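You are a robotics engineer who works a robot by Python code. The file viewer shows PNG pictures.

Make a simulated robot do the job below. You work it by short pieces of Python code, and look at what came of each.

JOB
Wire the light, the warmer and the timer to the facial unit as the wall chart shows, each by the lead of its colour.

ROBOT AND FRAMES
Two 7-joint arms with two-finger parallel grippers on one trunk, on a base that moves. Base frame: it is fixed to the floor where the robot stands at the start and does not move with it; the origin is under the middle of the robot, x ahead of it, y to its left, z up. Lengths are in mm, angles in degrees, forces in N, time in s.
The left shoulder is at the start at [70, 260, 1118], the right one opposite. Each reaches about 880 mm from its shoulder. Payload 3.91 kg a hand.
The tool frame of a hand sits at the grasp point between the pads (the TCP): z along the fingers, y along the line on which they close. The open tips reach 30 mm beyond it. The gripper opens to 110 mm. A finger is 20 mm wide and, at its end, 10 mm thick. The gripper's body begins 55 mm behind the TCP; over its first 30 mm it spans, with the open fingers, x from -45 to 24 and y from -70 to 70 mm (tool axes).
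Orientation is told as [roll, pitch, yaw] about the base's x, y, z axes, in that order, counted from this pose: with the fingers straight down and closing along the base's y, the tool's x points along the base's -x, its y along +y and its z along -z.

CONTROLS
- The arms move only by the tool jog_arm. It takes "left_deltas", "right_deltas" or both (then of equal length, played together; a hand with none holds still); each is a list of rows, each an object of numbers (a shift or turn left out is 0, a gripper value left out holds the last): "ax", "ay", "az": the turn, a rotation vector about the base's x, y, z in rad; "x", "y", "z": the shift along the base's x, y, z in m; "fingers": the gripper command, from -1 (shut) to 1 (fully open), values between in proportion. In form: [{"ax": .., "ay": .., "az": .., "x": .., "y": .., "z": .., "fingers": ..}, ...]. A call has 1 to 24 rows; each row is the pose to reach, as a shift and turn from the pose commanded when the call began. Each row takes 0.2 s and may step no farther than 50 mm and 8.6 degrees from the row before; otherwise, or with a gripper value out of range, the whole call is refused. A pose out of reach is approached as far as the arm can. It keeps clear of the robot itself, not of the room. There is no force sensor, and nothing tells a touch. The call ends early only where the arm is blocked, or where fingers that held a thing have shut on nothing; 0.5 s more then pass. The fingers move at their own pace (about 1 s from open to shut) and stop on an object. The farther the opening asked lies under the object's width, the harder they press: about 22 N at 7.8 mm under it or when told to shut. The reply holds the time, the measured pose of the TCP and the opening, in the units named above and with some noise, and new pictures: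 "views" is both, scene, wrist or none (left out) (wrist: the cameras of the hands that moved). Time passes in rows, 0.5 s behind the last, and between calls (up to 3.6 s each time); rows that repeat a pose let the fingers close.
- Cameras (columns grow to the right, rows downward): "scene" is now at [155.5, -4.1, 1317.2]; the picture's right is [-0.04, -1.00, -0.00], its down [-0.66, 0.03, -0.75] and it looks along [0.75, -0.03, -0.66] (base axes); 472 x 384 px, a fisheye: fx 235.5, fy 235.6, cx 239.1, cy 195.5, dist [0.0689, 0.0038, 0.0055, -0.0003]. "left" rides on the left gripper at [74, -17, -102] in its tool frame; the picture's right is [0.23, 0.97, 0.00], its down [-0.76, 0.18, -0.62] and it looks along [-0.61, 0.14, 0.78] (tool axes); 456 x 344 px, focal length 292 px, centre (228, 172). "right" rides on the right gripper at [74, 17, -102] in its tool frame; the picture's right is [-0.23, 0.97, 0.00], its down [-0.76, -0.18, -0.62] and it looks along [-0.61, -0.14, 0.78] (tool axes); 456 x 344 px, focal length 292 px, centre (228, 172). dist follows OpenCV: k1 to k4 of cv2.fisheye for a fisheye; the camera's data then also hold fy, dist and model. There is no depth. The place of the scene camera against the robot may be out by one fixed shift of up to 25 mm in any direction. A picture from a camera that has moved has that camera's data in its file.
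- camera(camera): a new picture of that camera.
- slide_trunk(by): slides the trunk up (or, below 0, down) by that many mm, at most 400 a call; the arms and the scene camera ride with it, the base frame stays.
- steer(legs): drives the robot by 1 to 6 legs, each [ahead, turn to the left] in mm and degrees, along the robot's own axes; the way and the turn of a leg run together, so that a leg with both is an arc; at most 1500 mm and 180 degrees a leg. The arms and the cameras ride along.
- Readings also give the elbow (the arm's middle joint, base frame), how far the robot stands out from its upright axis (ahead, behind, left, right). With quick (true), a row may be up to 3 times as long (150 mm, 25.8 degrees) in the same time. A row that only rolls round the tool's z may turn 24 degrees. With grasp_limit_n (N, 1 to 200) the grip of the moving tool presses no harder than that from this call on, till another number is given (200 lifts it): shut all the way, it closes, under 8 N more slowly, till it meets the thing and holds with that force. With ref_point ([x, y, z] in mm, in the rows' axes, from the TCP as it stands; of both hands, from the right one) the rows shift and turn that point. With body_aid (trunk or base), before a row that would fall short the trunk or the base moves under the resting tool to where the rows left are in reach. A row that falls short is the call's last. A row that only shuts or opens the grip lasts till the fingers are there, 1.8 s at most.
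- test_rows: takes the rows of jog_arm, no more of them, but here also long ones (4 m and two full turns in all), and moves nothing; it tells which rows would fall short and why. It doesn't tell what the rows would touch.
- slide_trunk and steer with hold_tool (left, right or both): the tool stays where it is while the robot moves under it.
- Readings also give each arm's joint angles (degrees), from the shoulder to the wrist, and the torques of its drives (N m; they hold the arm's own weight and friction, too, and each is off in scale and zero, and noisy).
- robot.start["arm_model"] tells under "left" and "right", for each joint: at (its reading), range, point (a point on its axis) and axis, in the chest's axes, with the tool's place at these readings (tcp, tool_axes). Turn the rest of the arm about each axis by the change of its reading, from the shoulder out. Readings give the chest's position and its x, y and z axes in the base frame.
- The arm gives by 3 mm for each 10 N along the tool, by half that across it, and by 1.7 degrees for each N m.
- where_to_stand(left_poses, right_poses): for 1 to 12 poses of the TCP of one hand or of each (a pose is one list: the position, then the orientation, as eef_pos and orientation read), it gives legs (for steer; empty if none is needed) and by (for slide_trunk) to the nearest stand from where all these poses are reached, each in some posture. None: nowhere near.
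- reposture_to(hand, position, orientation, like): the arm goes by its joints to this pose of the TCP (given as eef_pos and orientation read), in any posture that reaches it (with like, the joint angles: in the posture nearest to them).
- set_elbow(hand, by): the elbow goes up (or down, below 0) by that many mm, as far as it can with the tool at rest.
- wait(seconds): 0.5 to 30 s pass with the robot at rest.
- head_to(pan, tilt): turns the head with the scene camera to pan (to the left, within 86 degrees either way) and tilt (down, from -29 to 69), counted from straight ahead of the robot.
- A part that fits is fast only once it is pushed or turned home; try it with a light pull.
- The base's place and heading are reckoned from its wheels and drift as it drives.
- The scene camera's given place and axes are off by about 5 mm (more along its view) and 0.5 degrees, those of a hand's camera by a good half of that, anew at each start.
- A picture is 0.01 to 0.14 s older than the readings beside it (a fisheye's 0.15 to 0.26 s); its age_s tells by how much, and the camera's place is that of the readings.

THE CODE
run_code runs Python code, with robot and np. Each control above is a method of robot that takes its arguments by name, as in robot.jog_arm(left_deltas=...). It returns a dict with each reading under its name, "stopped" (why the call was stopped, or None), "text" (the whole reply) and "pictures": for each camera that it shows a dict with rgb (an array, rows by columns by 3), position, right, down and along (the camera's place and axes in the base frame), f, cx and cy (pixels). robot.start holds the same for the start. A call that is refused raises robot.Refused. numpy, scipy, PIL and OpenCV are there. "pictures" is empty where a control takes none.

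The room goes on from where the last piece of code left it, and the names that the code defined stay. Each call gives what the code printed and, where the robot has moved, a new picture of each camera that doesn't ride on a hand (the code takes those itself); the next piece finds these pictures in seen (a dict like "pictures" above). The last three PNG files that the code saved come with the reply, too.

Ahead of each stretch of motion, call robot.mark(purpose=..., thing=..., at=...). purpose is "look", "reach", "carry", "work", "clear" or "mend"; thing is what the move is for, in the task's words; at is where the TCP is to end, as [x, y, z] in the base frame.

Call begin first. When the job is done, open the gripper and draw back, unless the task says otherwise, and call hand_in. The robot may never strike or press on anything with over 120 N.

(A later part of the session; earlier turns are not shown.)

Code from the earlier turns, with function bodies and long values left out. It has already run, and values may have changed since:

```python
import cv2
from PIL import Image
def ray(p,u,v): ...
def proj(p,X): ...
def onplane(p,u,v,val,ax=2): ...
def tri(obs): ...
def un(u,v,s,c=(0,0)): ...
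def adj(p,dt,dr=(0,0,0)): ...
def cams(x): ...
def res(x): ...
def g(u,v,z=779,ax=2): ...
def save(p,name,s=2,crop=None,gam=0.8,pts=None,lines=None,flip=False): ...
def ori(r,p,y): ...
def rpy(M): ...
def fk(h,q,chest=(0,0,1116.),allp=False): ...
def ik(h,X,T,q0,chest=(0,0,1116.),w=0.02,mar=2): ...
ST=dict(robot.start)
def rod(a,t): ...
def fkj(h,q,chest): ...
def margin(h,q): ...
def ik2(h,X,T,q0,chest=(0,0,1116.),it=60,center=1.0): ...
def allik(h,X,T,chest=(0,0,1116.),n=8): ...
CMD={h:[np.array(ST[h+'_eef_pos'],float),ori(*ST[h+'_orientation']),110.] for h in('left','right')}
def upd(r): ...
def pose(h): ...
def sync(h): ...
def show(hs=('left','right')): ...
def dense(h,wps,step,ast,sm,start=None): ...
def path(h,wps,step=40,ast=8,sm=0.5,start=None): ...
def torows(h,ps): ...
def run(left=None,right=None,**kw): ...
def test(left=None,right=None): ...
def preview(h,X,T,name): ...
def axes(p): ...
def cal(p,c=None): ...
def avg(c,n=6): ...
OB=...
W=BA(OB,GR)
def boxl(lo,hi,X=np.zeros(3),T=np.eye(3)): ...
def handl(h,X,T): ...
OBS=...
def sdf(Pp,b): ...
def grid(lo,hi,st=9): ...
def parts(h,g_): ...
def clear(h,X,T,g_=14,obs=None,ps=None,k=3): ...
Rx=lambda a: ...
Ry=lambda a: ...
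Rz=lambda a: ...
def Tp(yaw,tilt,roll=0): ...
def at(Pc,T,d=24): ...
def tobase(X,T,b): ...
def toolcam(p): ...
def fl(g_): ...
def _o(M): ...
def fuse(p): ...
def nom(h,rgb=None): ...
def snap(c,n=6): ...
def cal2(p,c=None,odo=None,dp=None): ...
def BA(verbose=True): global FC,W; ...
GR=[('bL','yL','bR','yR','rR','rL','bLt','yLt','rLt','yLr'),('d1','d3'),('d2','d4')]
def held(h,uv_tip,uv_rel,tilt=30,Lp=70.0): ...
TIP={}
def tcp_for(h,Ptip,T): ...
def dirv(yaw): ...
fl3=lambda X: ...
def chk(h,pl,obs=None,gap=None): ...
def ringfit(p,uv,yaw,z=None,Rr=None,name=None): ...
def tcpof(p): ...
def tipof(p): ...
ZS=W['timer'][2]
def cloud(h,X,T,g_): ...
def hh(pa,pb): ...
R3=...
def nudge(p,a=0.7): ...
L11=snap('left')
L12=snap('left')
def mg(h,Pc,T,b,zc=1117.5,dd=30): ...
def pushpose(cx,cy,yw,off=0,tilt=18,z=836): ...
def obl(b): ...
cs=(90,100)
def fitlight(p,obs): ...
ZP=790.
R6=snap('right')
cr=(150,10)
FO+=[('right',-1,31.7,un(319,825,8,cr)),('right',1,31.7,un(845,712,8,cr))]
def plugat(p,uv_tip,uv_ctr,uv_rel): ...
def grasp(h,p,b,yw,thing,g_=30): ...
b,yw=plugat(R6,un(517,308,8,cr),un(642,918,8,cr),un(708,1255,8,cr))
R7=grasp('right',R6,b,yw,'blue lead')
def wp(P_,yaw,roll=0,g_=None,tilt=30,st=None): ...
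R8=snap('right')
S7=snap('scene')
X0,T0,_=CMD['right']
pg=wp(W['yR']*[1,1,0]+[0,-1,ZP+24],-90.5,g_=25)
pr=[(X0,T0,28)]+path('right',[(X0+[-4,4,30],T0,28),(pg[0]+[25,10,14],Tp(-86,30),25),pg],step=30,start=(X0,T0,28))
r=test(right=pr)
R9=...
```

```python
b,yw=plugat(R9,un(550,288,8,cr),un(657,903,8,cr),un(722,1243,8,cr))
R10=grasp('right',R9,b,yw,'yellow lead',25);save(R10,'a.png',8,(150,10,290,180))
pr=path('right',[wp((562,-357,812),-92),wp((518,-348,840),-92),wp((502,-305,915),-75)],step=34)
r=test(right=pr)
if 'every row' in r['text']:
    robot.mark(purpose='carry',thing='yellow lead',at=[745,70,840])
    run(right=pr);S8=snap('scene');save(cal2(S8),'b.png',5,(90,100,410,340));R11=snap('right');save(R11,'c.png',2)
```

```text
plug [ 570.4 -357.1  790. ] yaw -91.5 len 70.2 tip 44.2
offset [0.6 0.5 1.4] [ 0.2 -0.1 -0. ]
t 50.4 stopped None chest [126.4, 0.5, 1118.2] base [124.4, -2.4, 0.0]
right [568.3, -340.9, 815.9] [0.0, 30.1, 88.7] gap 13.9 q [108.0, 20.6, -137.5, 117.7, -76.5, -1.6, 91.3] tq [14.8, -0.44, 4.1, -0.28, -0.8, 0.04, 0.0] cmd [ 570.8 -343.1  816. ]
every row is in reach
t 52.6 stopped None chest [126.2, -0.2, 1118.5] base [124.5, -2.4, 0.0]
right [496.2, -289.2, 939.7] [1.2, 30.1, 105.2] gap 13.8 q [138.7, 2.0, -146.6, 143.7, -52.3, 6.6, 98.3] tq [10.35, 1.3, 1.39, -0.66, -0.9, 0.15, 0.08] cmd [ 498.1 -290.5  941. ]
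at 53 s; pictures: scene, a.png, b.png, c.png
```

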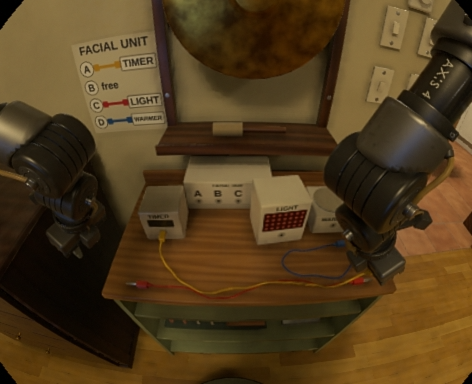

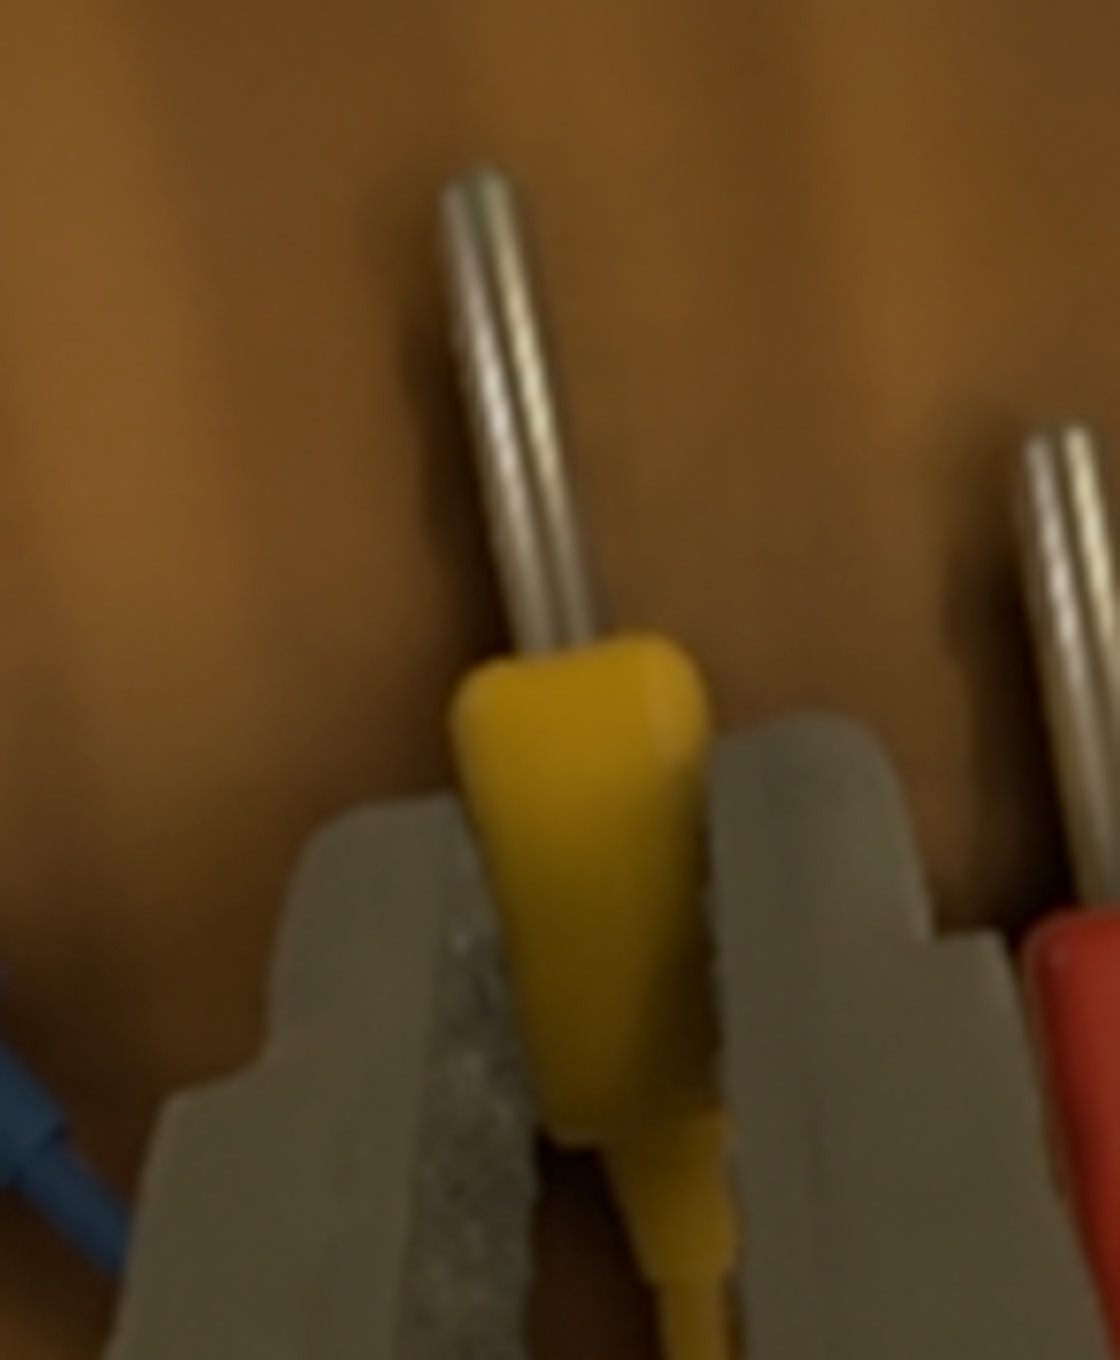

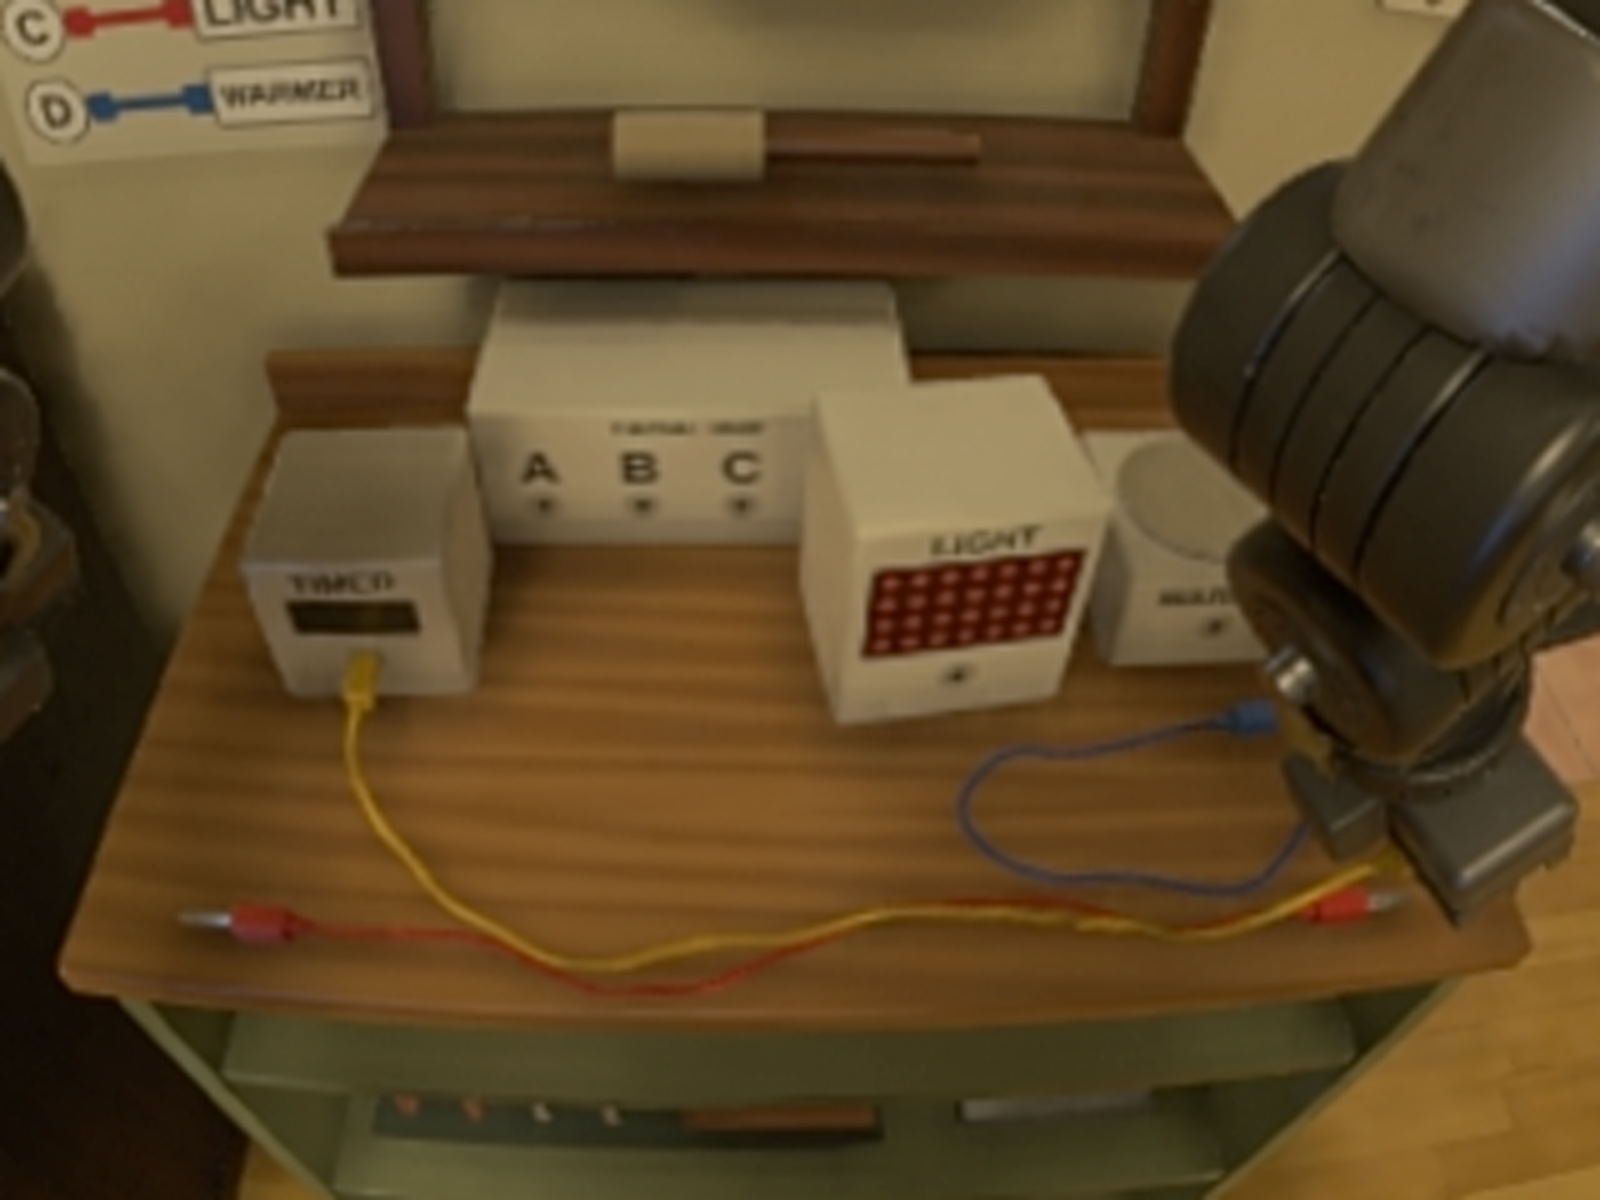

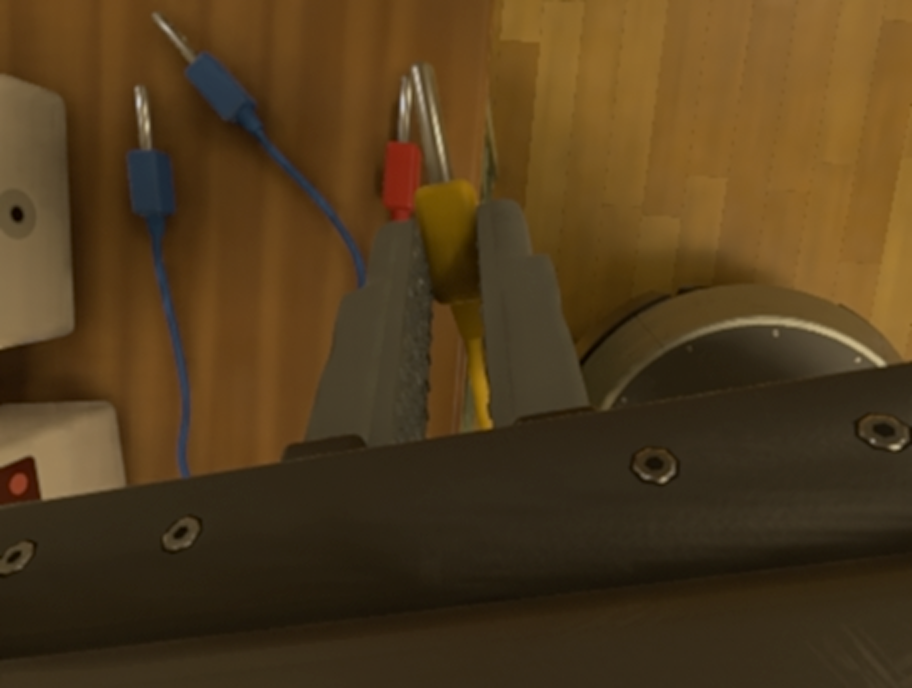

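```python
OB['warm']+=[(R11,un(17,213,2))];OB['rR']+=[(R11,un(402,176,2))]
OB['yR']+=[(R9,un(657,903,8,cr))]
BA(('timer','A','B','C','warm','yR','rR','rL'))
TIP['right']=held('right',un(481,168,8,cr),un(688,1278,8,cr));print(tipof(R10))
ZS=817.8
yawU=-1.0;d=dirv(yawU);T=Tp(yawU-0.7,30,28);SA=np.r_[W['A'][:2],ZS]
X=tcp_for('right',SA-9*d,T)
pr=path('right',[wp((590,-275,950),-58),wp((645,-130,975),-15,8),wp((675,15,950),12,18),wp((712,72,855),3,28),(X-12*d,T,0,25),(X,T,0,12)])
chk('right',pr);print(min(hh(CMD['left'],p) for p in pr));print(clear('right',X+40*d,T,24,k=6));r=test(right=pr)
if 'every row' in r['text']:
    robot.mark(purpose='carry',thing='yellow lead',at=fl3(X))
    run(right=pr);R12=snap('right');cr8=(140,0);save(cal2(R12),'a.png',10,(140,0,260,110),pts=[SA])
    S9=snap('scene');save(cal2(S9),'b.png',5,(90,100,410,340))
    C=ringfit(R12,proj(cal2(R12),SA),yawU,z=ZS);ringfit(R12,proj(cal2(R12),C),yawU,Rr=10.78);print(tipof(R12))
```

```text
scene [12.4 -0.3 13.1] [-0.5, 0.28, -0.62]
left [-3.3 -0.5  3.9] [0.2, -0.08, -0.76]
right [0.2 1.1 1.3] [-0.12, 0.31, 0.06]
2cost 145.81410115438223 147 fc [ 9.8  0.8 28.2] {0: array([-2.5, -1.2, -0. ]), 1: array([0., 0., 0.])}
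timer [685.2 169.9 817.1] [0.5 0.3 1.1] [0.5 0.4 0.1 0.2 0.2 0.2]
A [814.3  82.4 817.6] [1.  0.4 1.5] [0.2 0.2 0.3 0.1 0.3]
warm [ 705.3 -307.   816.6] [0.7 0.4 1.1] [0.  0.1 0.3 0.  0.1]
yR [ 570.1 -357.2  790. ] [0.4 0.4 1. ] [0.3 0.2 0.2 0.  0.1]
rR [ 537.1 -334.   790. ] [0.5 0.5 1.1] [0.2 0.3 0.2 0.2]
rL [548.6 204.6 790. ] [1.1 1.  1.1] [0. 0.]
B [815.   22.2 817.5] [0.8 0.6 1.7] [0.3 0.1]
C [813.6 -36.4 817.5] [0.8 0.6 1.7] [0.5 0.2]
tip [38.6  0.6 52.8] rel [-22.   -0.2  17.8] height over finger tip centre -0.4, ahead 44.9
[ 567.  -401.4  789.7]
right clearance [(13, 'body', 'timer', 18), (13, 'body', 'timer', 19), (13, 'fing', 'timer', 18), (13, 'fing', 'timer', 19)] 20
152
[(6, 'fing', 'unit'), (10, 'fing', 'timer'), (12, 'cam', 'shelf'), (13, 'body', 'timer'), (21, 'fing', 'table'), (32, 'cam', 'unit')]
every row is in reach
t 57.0 stopped None chest [125.9, -0.8, 1118.7] base [124.4, -2.4, 0.0]
right [743.3, 75.3, 841.3] [-31.6, 26.3, 163.2] gap 13.8 q [99.6, -0.5, -121.4, 86.9, -33.0, -19.9, 5.0] tq [17.14, 1.01, 6.9, -1.68, 0.58, -0.6, 0.0] cmd [745.1  72.5 841.4]
ring [814.1  80.5 817.8] R 10.84 n 57 med res 0.05 px [211.8   6.5]
ring [813.8  80.1 818.5] R 10.78 n 57 med res 0.05 px [211.8   6.5]
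[804.5  84.7 817.7]
at 57 s; pictures: scene, a.png, b.png
```

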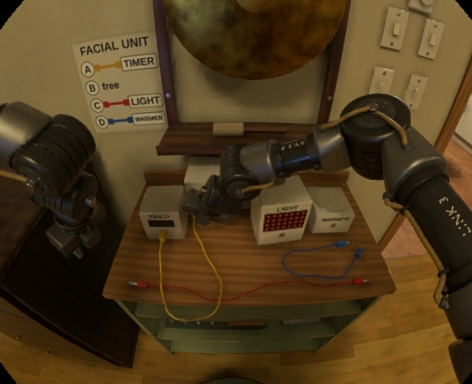

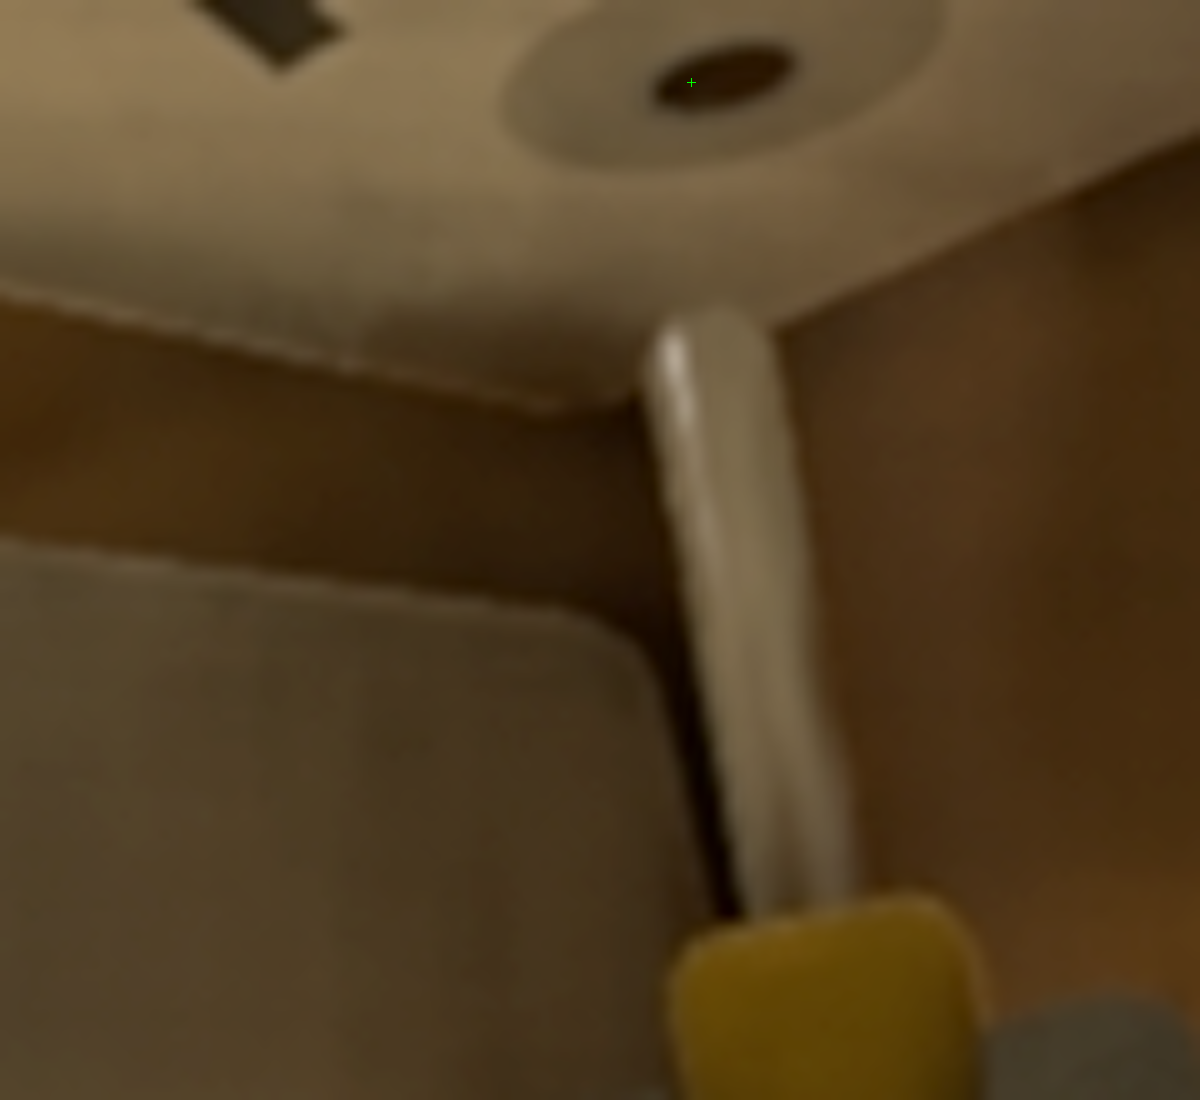

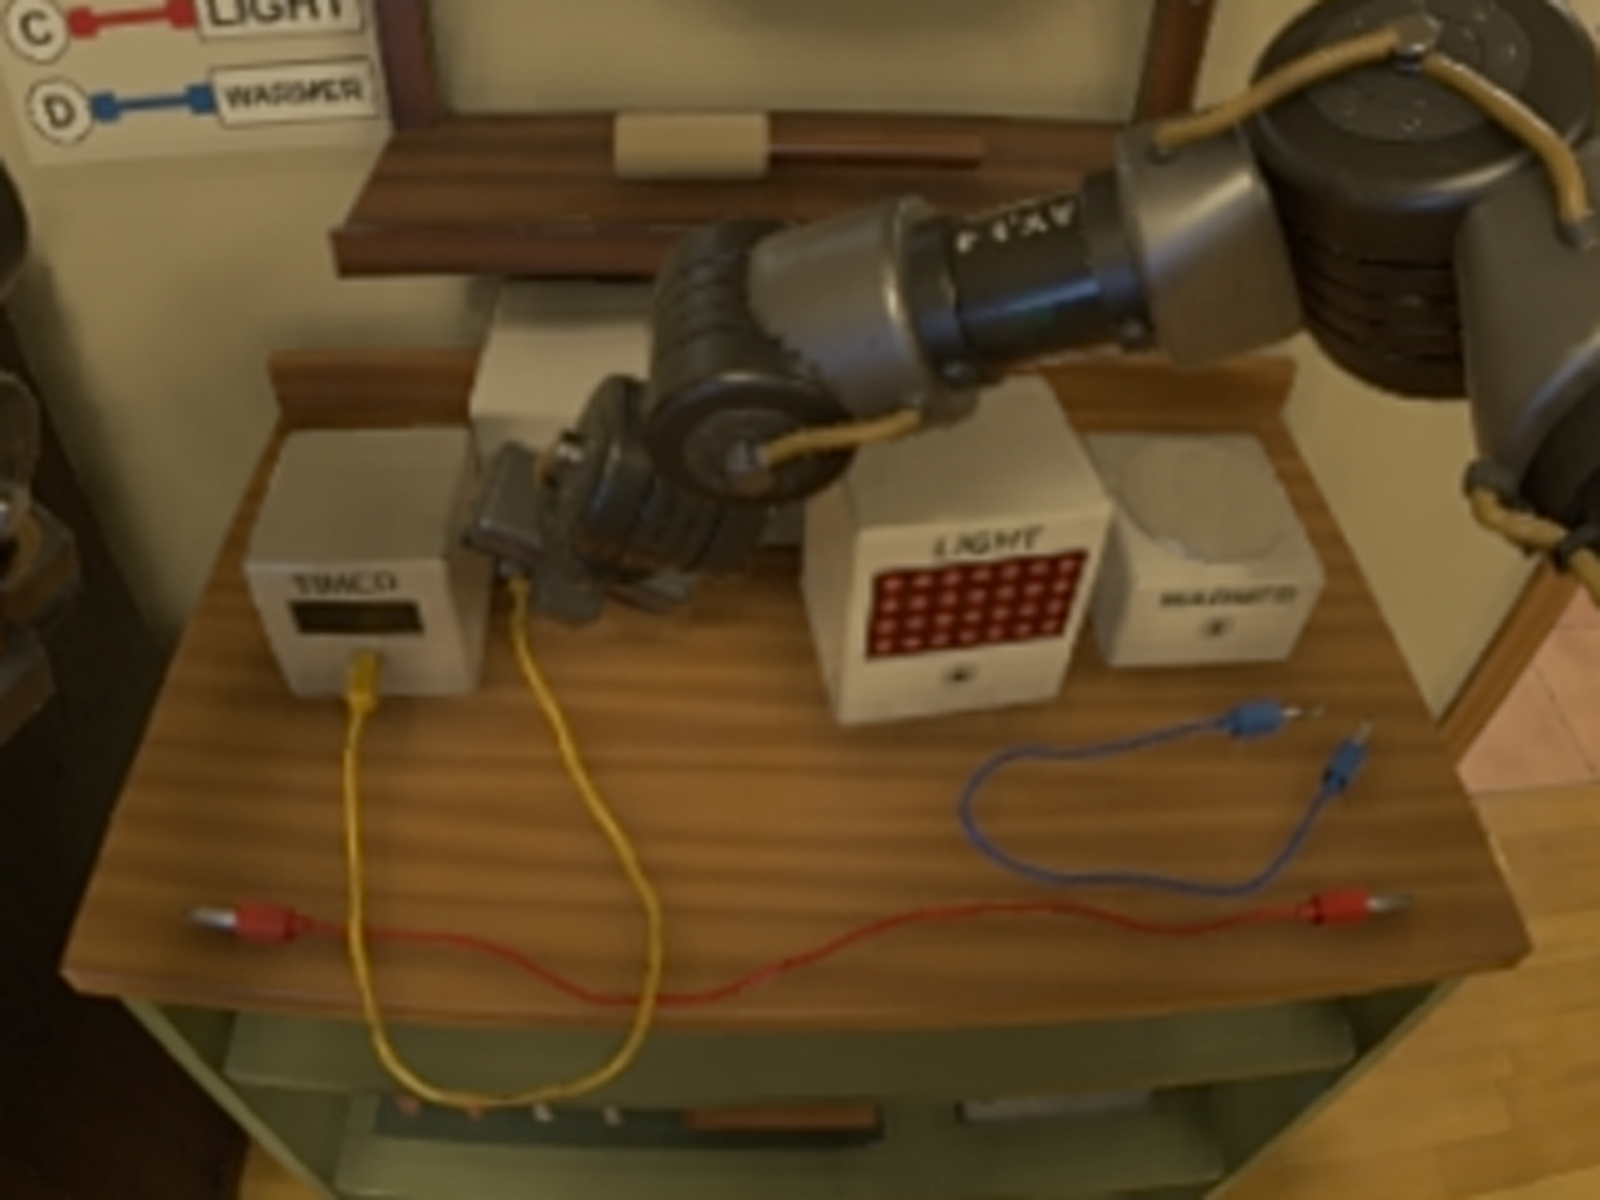

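```python
def align(h,p,C,d,stand):
    e=C-tipof(p);XT=CMD[h][0]+e;print('err',e);return XT
XT=align('right',R12,C+[-.15,-.2,.35],d,3)
robot.mark(purpose='work',thing='yellow lead into socket A',at=fl3(XT+29*d))
run(right=[(XT-3*d,T,0)])
R13=snap('right');save(cal2(R13),'a.png',10,(140,0,260,110))
C=ringfit(R13,proj(cal2(R13),C),yawU,z=ZS);C2=ringfit(R13,proj(cal2(R13),C),yawU,Rr=10.78);print(tipof(R13))
```

```text
err [ 9.5 -4.4  0.4]
t 58.0 stopped None chest [126.1, -1.1, 1118.7] base [124.4, -2.4, 0.0]
right [753.1, 69.6, 840.9] [-31.6, 26.3, 163.2] gap 13.8 q [99.4, -0.1, -121.6, 85.7, -32.4, -18.9, 3.9] tq [16.99, 1.03, 6.55, -1.25, 0.76, -0.72, -0.04] cmd [751.6  68.1 841.9]
ring [815.5  79.5 817.8] R 10.82 n 86 med res 0.07 px [207.4  26.5]
ring [815.3  79.3 818.2] R 10.78 n 86 med res 0.06 px [207.4  26.5]
[813.4  78.9 817.6]
at 58 s; pictures: scene, a.png
```

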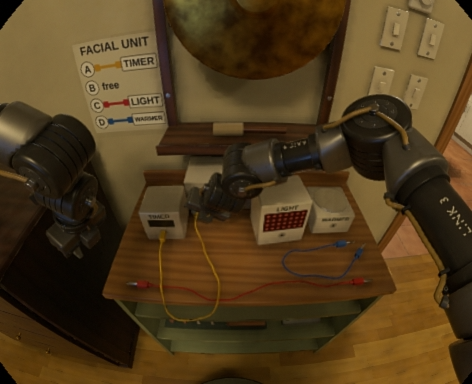

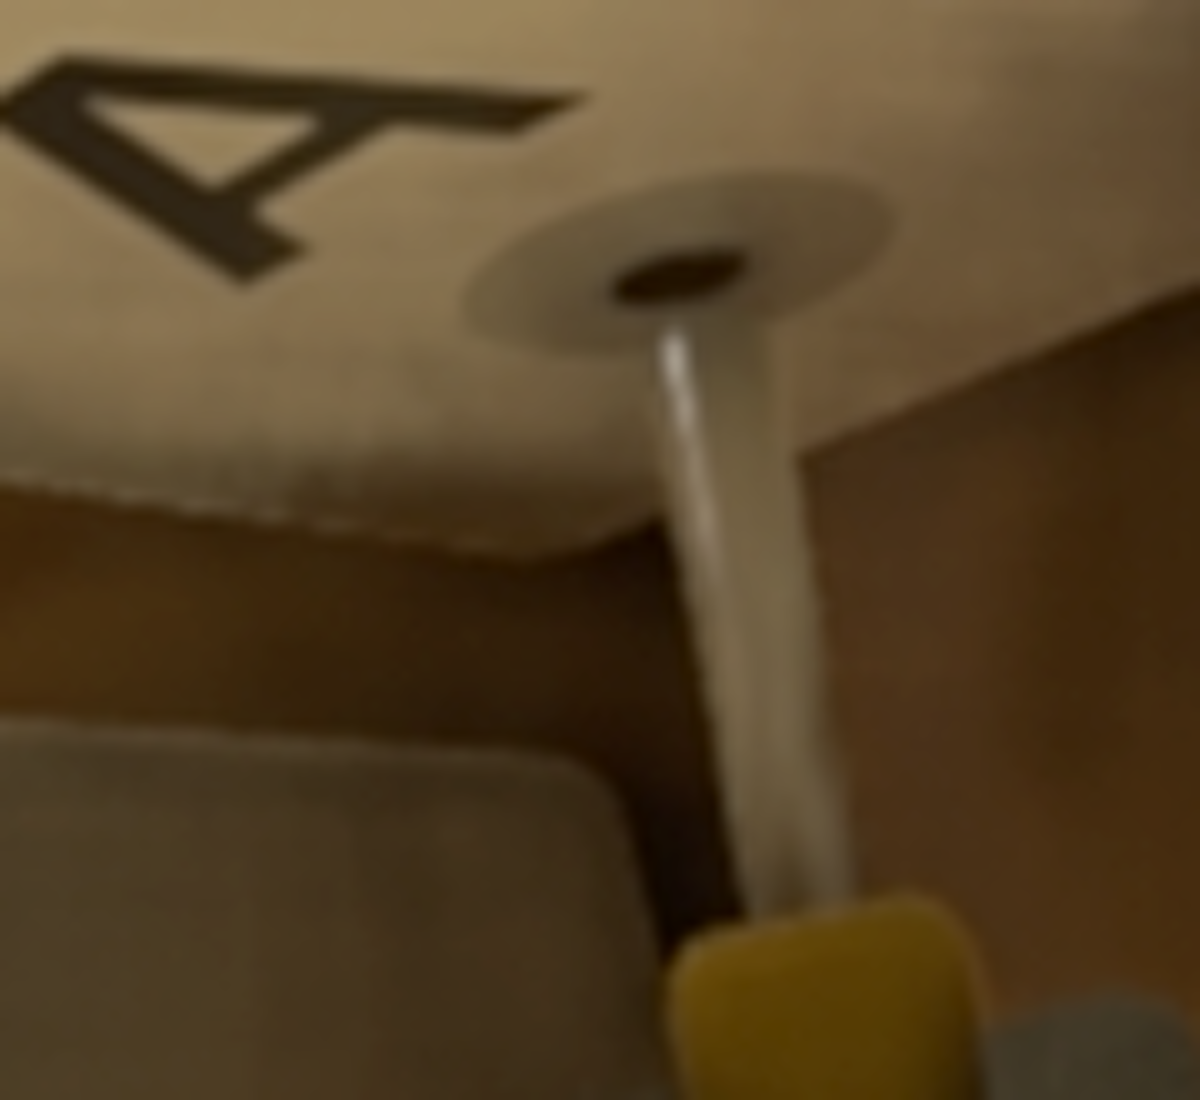

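```python
def wrist(h): return np.array(ST[h+'_joint torques'][4:6])
def insert(h,XT,d,T):
    w0=wrist(h)
    run(**{h:[(XT+s_*d,T,0) for s_ in(1,4,8)]})
    dw=np.linalg.norm(wrist(h)-w0);print('wrist torque change %.2f'%dw)
    if dw<0.9:
        run(**{h:[(XT+s_*d,T,0) for s_ in(15,22,27,31,35)]});print('wrist torque change %.2f'%np.linalg.norm(wrist(h)-w0))
    return snap(h)
XT=align('right',R13,(C+C2)/2,d,0)
R14=insert('right',XT,d,T);save(cal2(R14),'a.png',8,(140,20,290,170),pts=[C]);print(tipof(R14))
```

```text
err [2.1 0.5 0.4]
t 58.9 stopped None chest [126.1, -0.9, 1118.7] base [124.4, -2.4, 0.0]
right [759.5, 70.8, 841.8] [-31.7, 26.3, 163.3] gap 13.8 q [99.1, -0.2, -121.6, 83.8, -32.0, -17.4, 2.7] tq [17.24, 1.02, 6.64, -1.73, 0.74, -0.71, -0.01] cmd [761.6  68.5 842.3]
wrist torque change 0.02
t 60.3 stopped None chest [123.9, -0.7, 1119.2] base [124.4, -2.4, 0.0]
right [783.0, 69.5, 841.5] [-31.4, 25.8, 163.8] gap 13.8 q [98.1, -0.8, -121.7, 77.5, -31.0, -12.5, -0.7] tq [20.82, 2.59, 6.44, -5.09, 0.81, -3.09, -0.01] cmd [788.6  68.  842.3]
wrist torque change 2.37
[843.4  79.7 817.8]
at 60 s; pictures: scene, a.png
```

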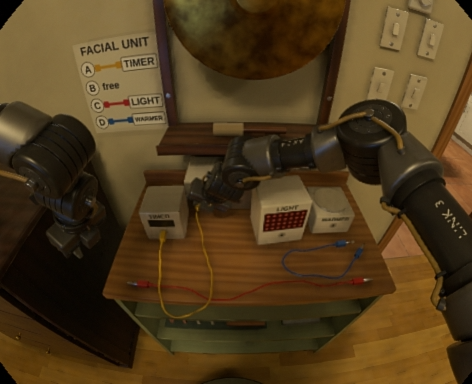

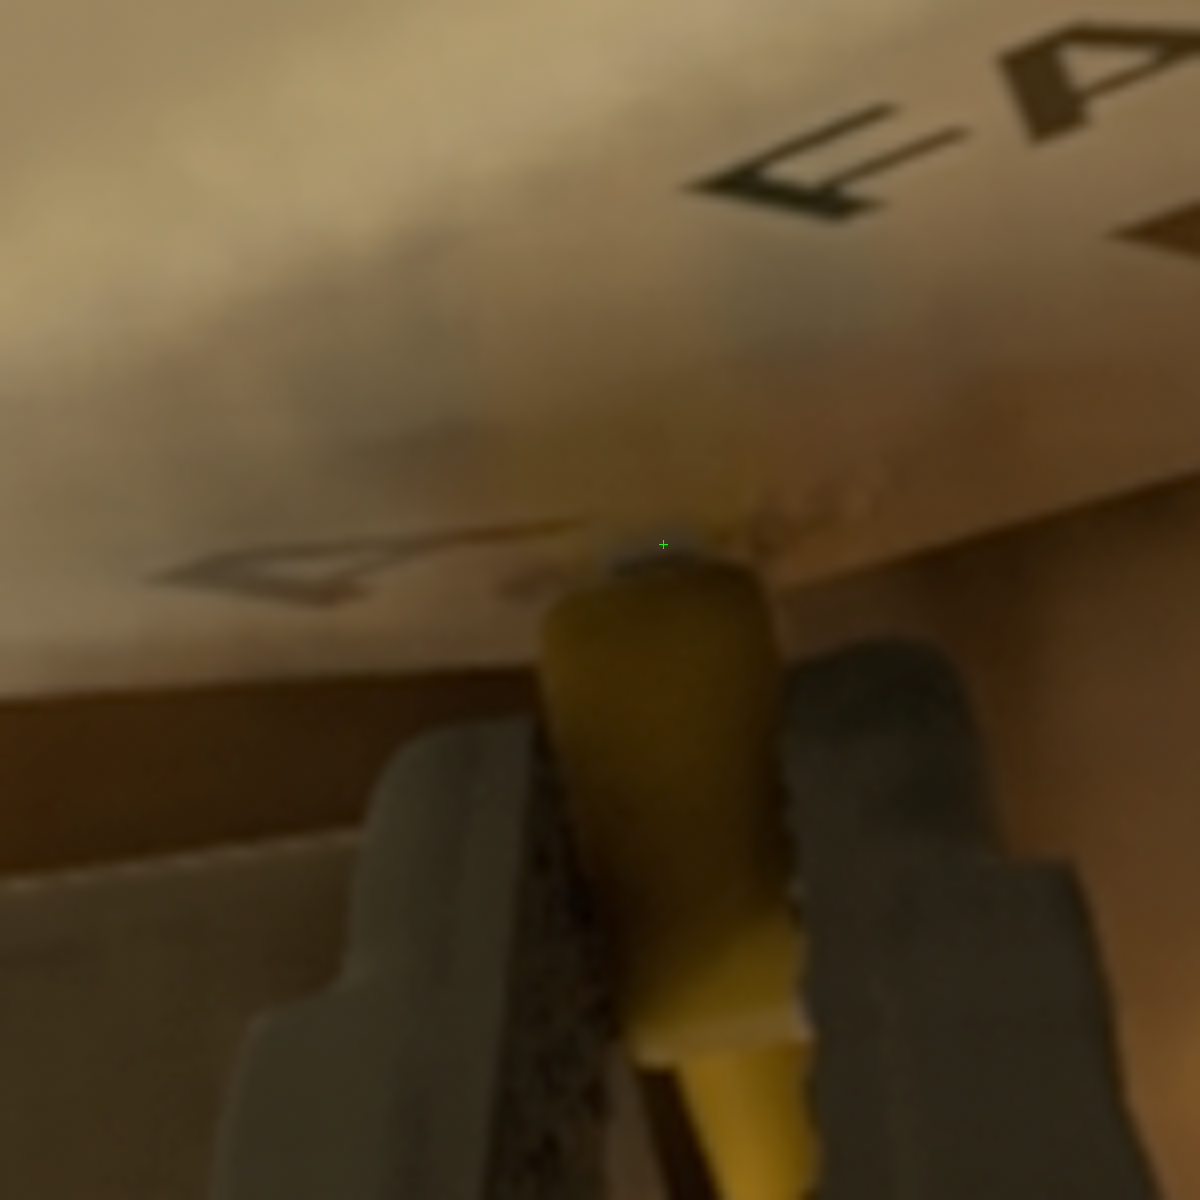

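```python
run(right=[(XT+38*d,T,0)])
R15=snap('right');save(cal2(R15),'a.png',8,(140,20,290,170),pts=[C]);print(tipof(R15))
```

```text
t 60.8 stopped None chest [124.1, -1.0, 1119.1] base [124.4, -2.4, 0.0]
right [784.0, 68.9, 841.6] [-31.4, 25.8, 163.9] gap 13.8 q [98.0, -0.9, -121.7, 76.8, -30.9, -12.0, -1.1] tq [20.18, 3.24, 5.96, -6.06, 1.02, -3.71, 0.02] cmd [791.6  68.  842.3]
[844.3  78.8 817.8]
at 61 s; pictures: scene, a.png
```

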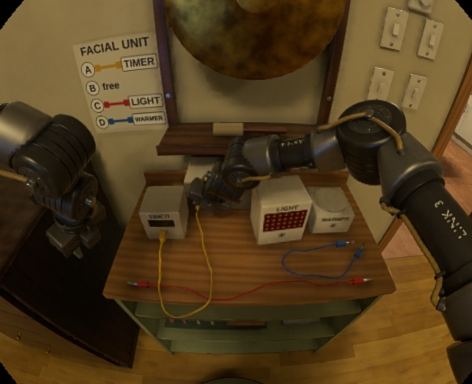

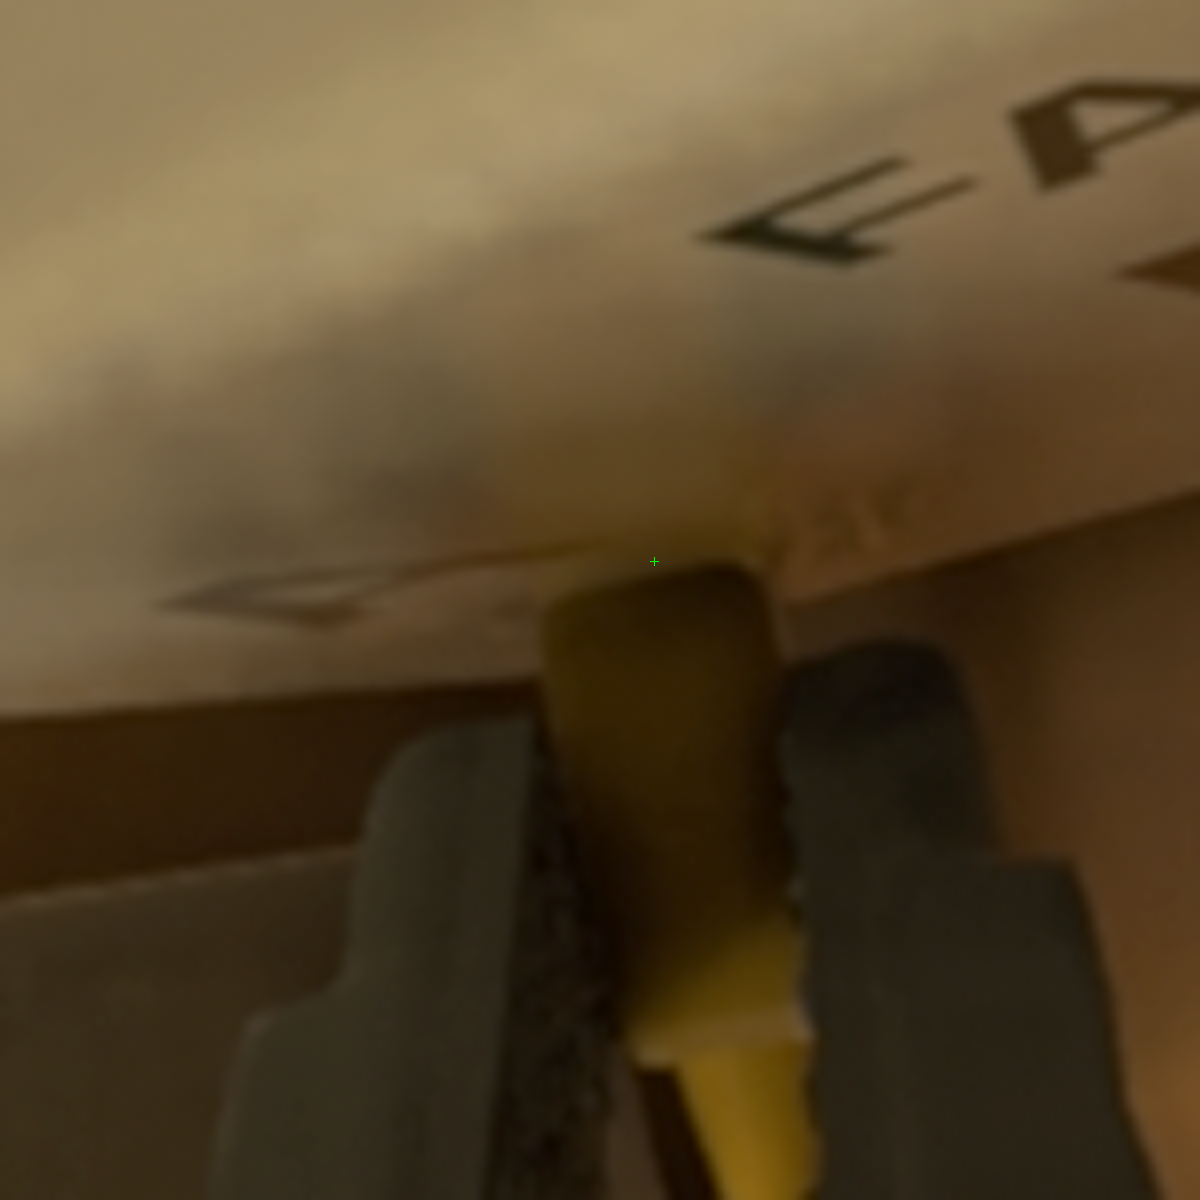

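```python
run(right=[(XT+s_*d,T,0) for s_ in(32,27.5)])
R16=snap('right');print(tipof(R16))
def strip(ps,name):
    ims=[]
    for p in ps:
        u=240 if p['cam']=='left' else 222
        im=p['rgb'][78:118,u-22:u+22].astype(float);im=np.clip(im/np.percentile(im,99.5)*255,0,255).astype(np.uint8)
        ims.append(cv2.resize(im,None,fx=8,fy=8,interpolation=cv2.INTER_CUBIC))
    Image.fromarray(np.hstack(ims)).save(name)
strip([L11,L12,R14,R15,R16],'a.png')
S10=snap('scene');save(cal2(S10),'b.png',5,(90,100,410,340))
```

```text
t 61.5 stopped None chest [126.2, 0.4, 1118.1] base [124.7, -2.4, 0.0]
right [783.9, 69.6, 840.0] [-31.9, 26.5, 163.1] gap 13.8 q [98.8, -1.0, -122.9, 78.7, -30.0, -13.9, 0.6] tq [16.31, 0.32, 5.74, -0.66, 0.36, 0.59, 0.05] cmd [781.1  68.1 842.3]
[844.7  79.3 817.5]
at 62 s; pictures: scene, a.png, b.png
```

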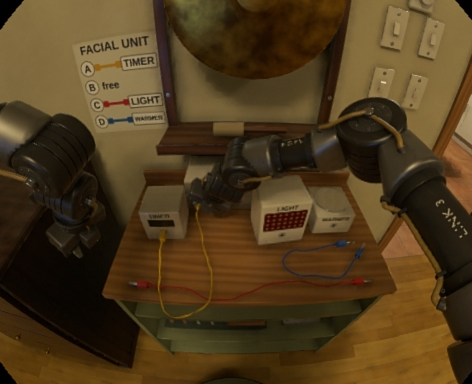

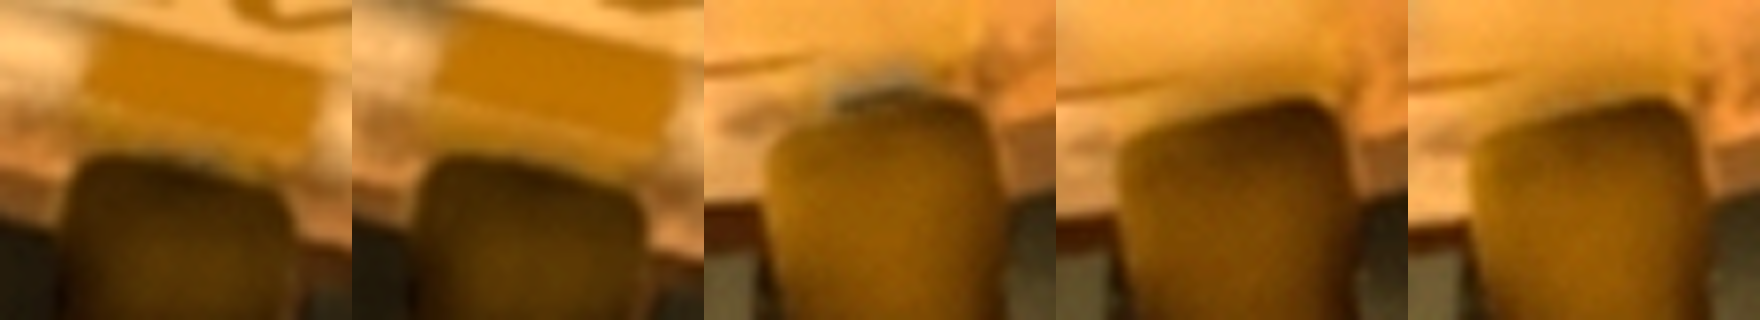

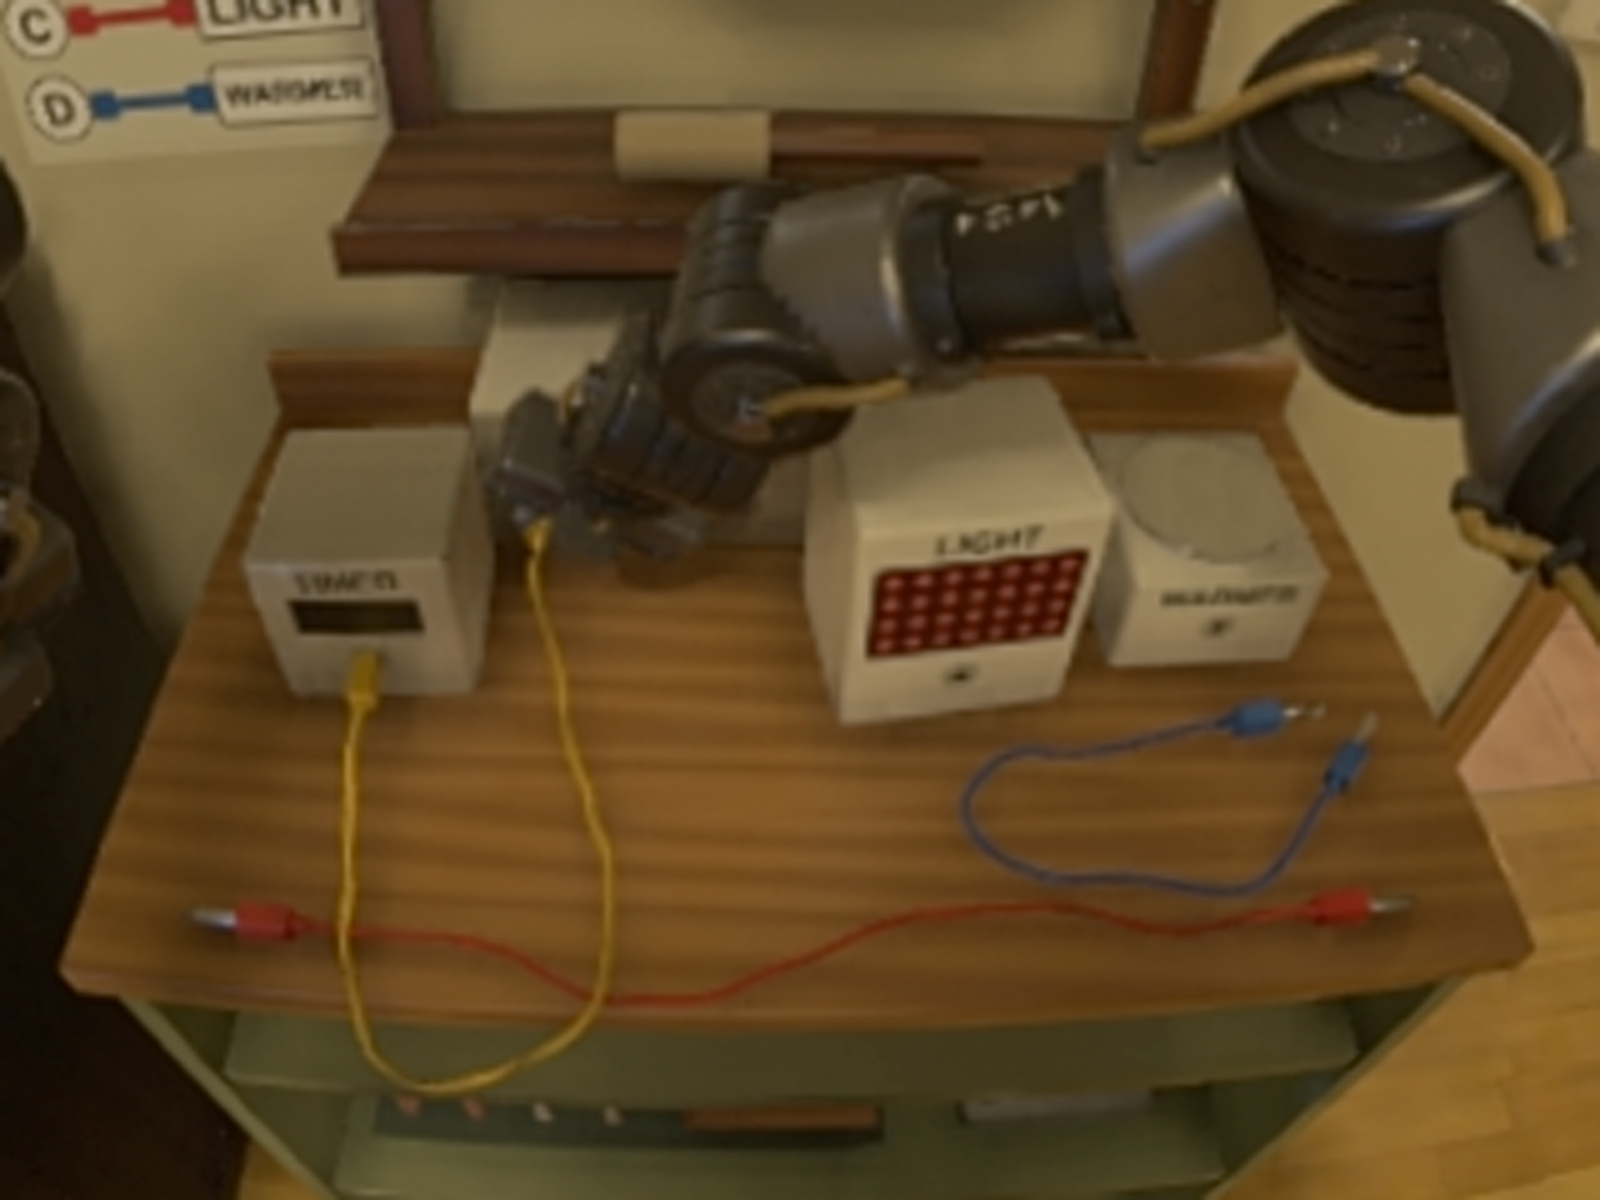

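```python
OBS['Aplug']=[793,81,42,18,809,827,-1]
Xn=XT+30*d
pa=[(Xn,T,0),(Xn,T,27)]
pr=path('right',[(Xn-55*T[:,2],T,27),wp((640,-60,950),-15,10,28),wp((585,-250,930),-55,0,28),wp((560,-320,880),-80,0,28)],start=pa[-1],step=44)
pg=wp(W['rL']*[1,1,0]+[0,1,ZP+24],90.5,g_=30)
pl=path('left',[(pg[0]+[0,10,30],pg[1],30),pg],step=30)
pl=[tuple(CMD['left'])]*(len(pr)-len(pl))+pl
chk('right',pr);chk('left',pl);print([hh(a,b) for a,b in zip(pl,pr)]);r=test(left=pl,right=pr)
g0=wp((548,206,790),90.5,g_=0)
p3=path('left',[wp((536,206,812),92),wp((462,198,850),105,tilt=20),wp((445,160,910),100,tilt=15),wp((480,100,965),75,tilt=15)],start=g0,step=34)
test(left=pl+[g0]+p3)
print([mg('left',p[0],p[1],(125,-2,0),dd=0) for p in p3])
```

```text
right clearance [(1, 'fing', 'Aplug', 0), (12, 'fing', 'unit', 0), (13, 'cam', 'shelf', 0), (16, 'fing', 'timer', 0)] 16
left clearance [(71, 'body', 'tplug', 15), (73, 'body', 'tplug', 14), (73, 'fing', 'tplug', 15), (74, 'fing', 'tplug', 14)] 16
[181, 174, 165, 159, 158, 163, 174, 190, 204, 203, 197, 191, 182, 180, 188, 190]
every row is in reach
every row is in reach
[13, 14, 16, 10, 6, 4, 4, 7, 10, 13, 13]
at 62 s; pictures: scene
```

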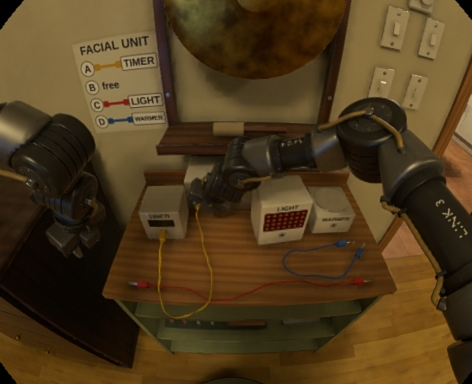

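```python
robot.mark(purpose='clear',thing='yellow lead',at=fl3(Xn));run(right=pa)
robot.mark(purpose='reach',thing='red lead',at=fl3(pg[0]-[0,0,24]))
run(left=pl,right=pr)
L16=snap('left');save(L16,'a.png',2);save(L16,'b.png',8,(170,20,310,190))
S11=snap('scene');save(cal2(S11),'c.png',5,(90,100,410,340),lines=obl(OBS['light']))
```

```text
t 62.4 stopped None chest [125.8, 0.0, 1117.8] base [124.3, -2.4, 0.0]
right [783.4, 70.4, 840.4] [-31.3, 26.6, 163.4] gap 27.1 q [98.8, -1.4, -123.0, 78.3, -30.5, -13.7, 0.7] tq [18.41, 0.78, 6.83, -2.22, 0.66, -0.42, 0.06] cmd [783.6  68.1 842.3]
t 66.1 stopped None chest [125.8, 0.1, 1118.1] base [124.4, -2.4, 0.0]
left [546.5, 190.9, 837.9] [0.1, 30.0, -89.7] gap 30.9 q [110.3, -0.6, -129.5, 116.9, -74.7, 12.4, 107.7] tq [25.62, 1.31, 1.64, -0.53, -0.5, 0.31, -0.08] cmd [548.7 190.6 840. ]
right [554.0, -304.6, 903.3] [-0.2, 30.1, 100.1] gap 27.1 q [122.4, 15.8, -135.0, 130.5, -74.8, 5.2, 91.0] tq [13.87, -0.22, 3.92, -0.63, -0.87, 0.09, -0.04] cmd [ 557.4 -305.2  906. ]
at 66 s; pictures: scene, a.png, b.png, c.png
```

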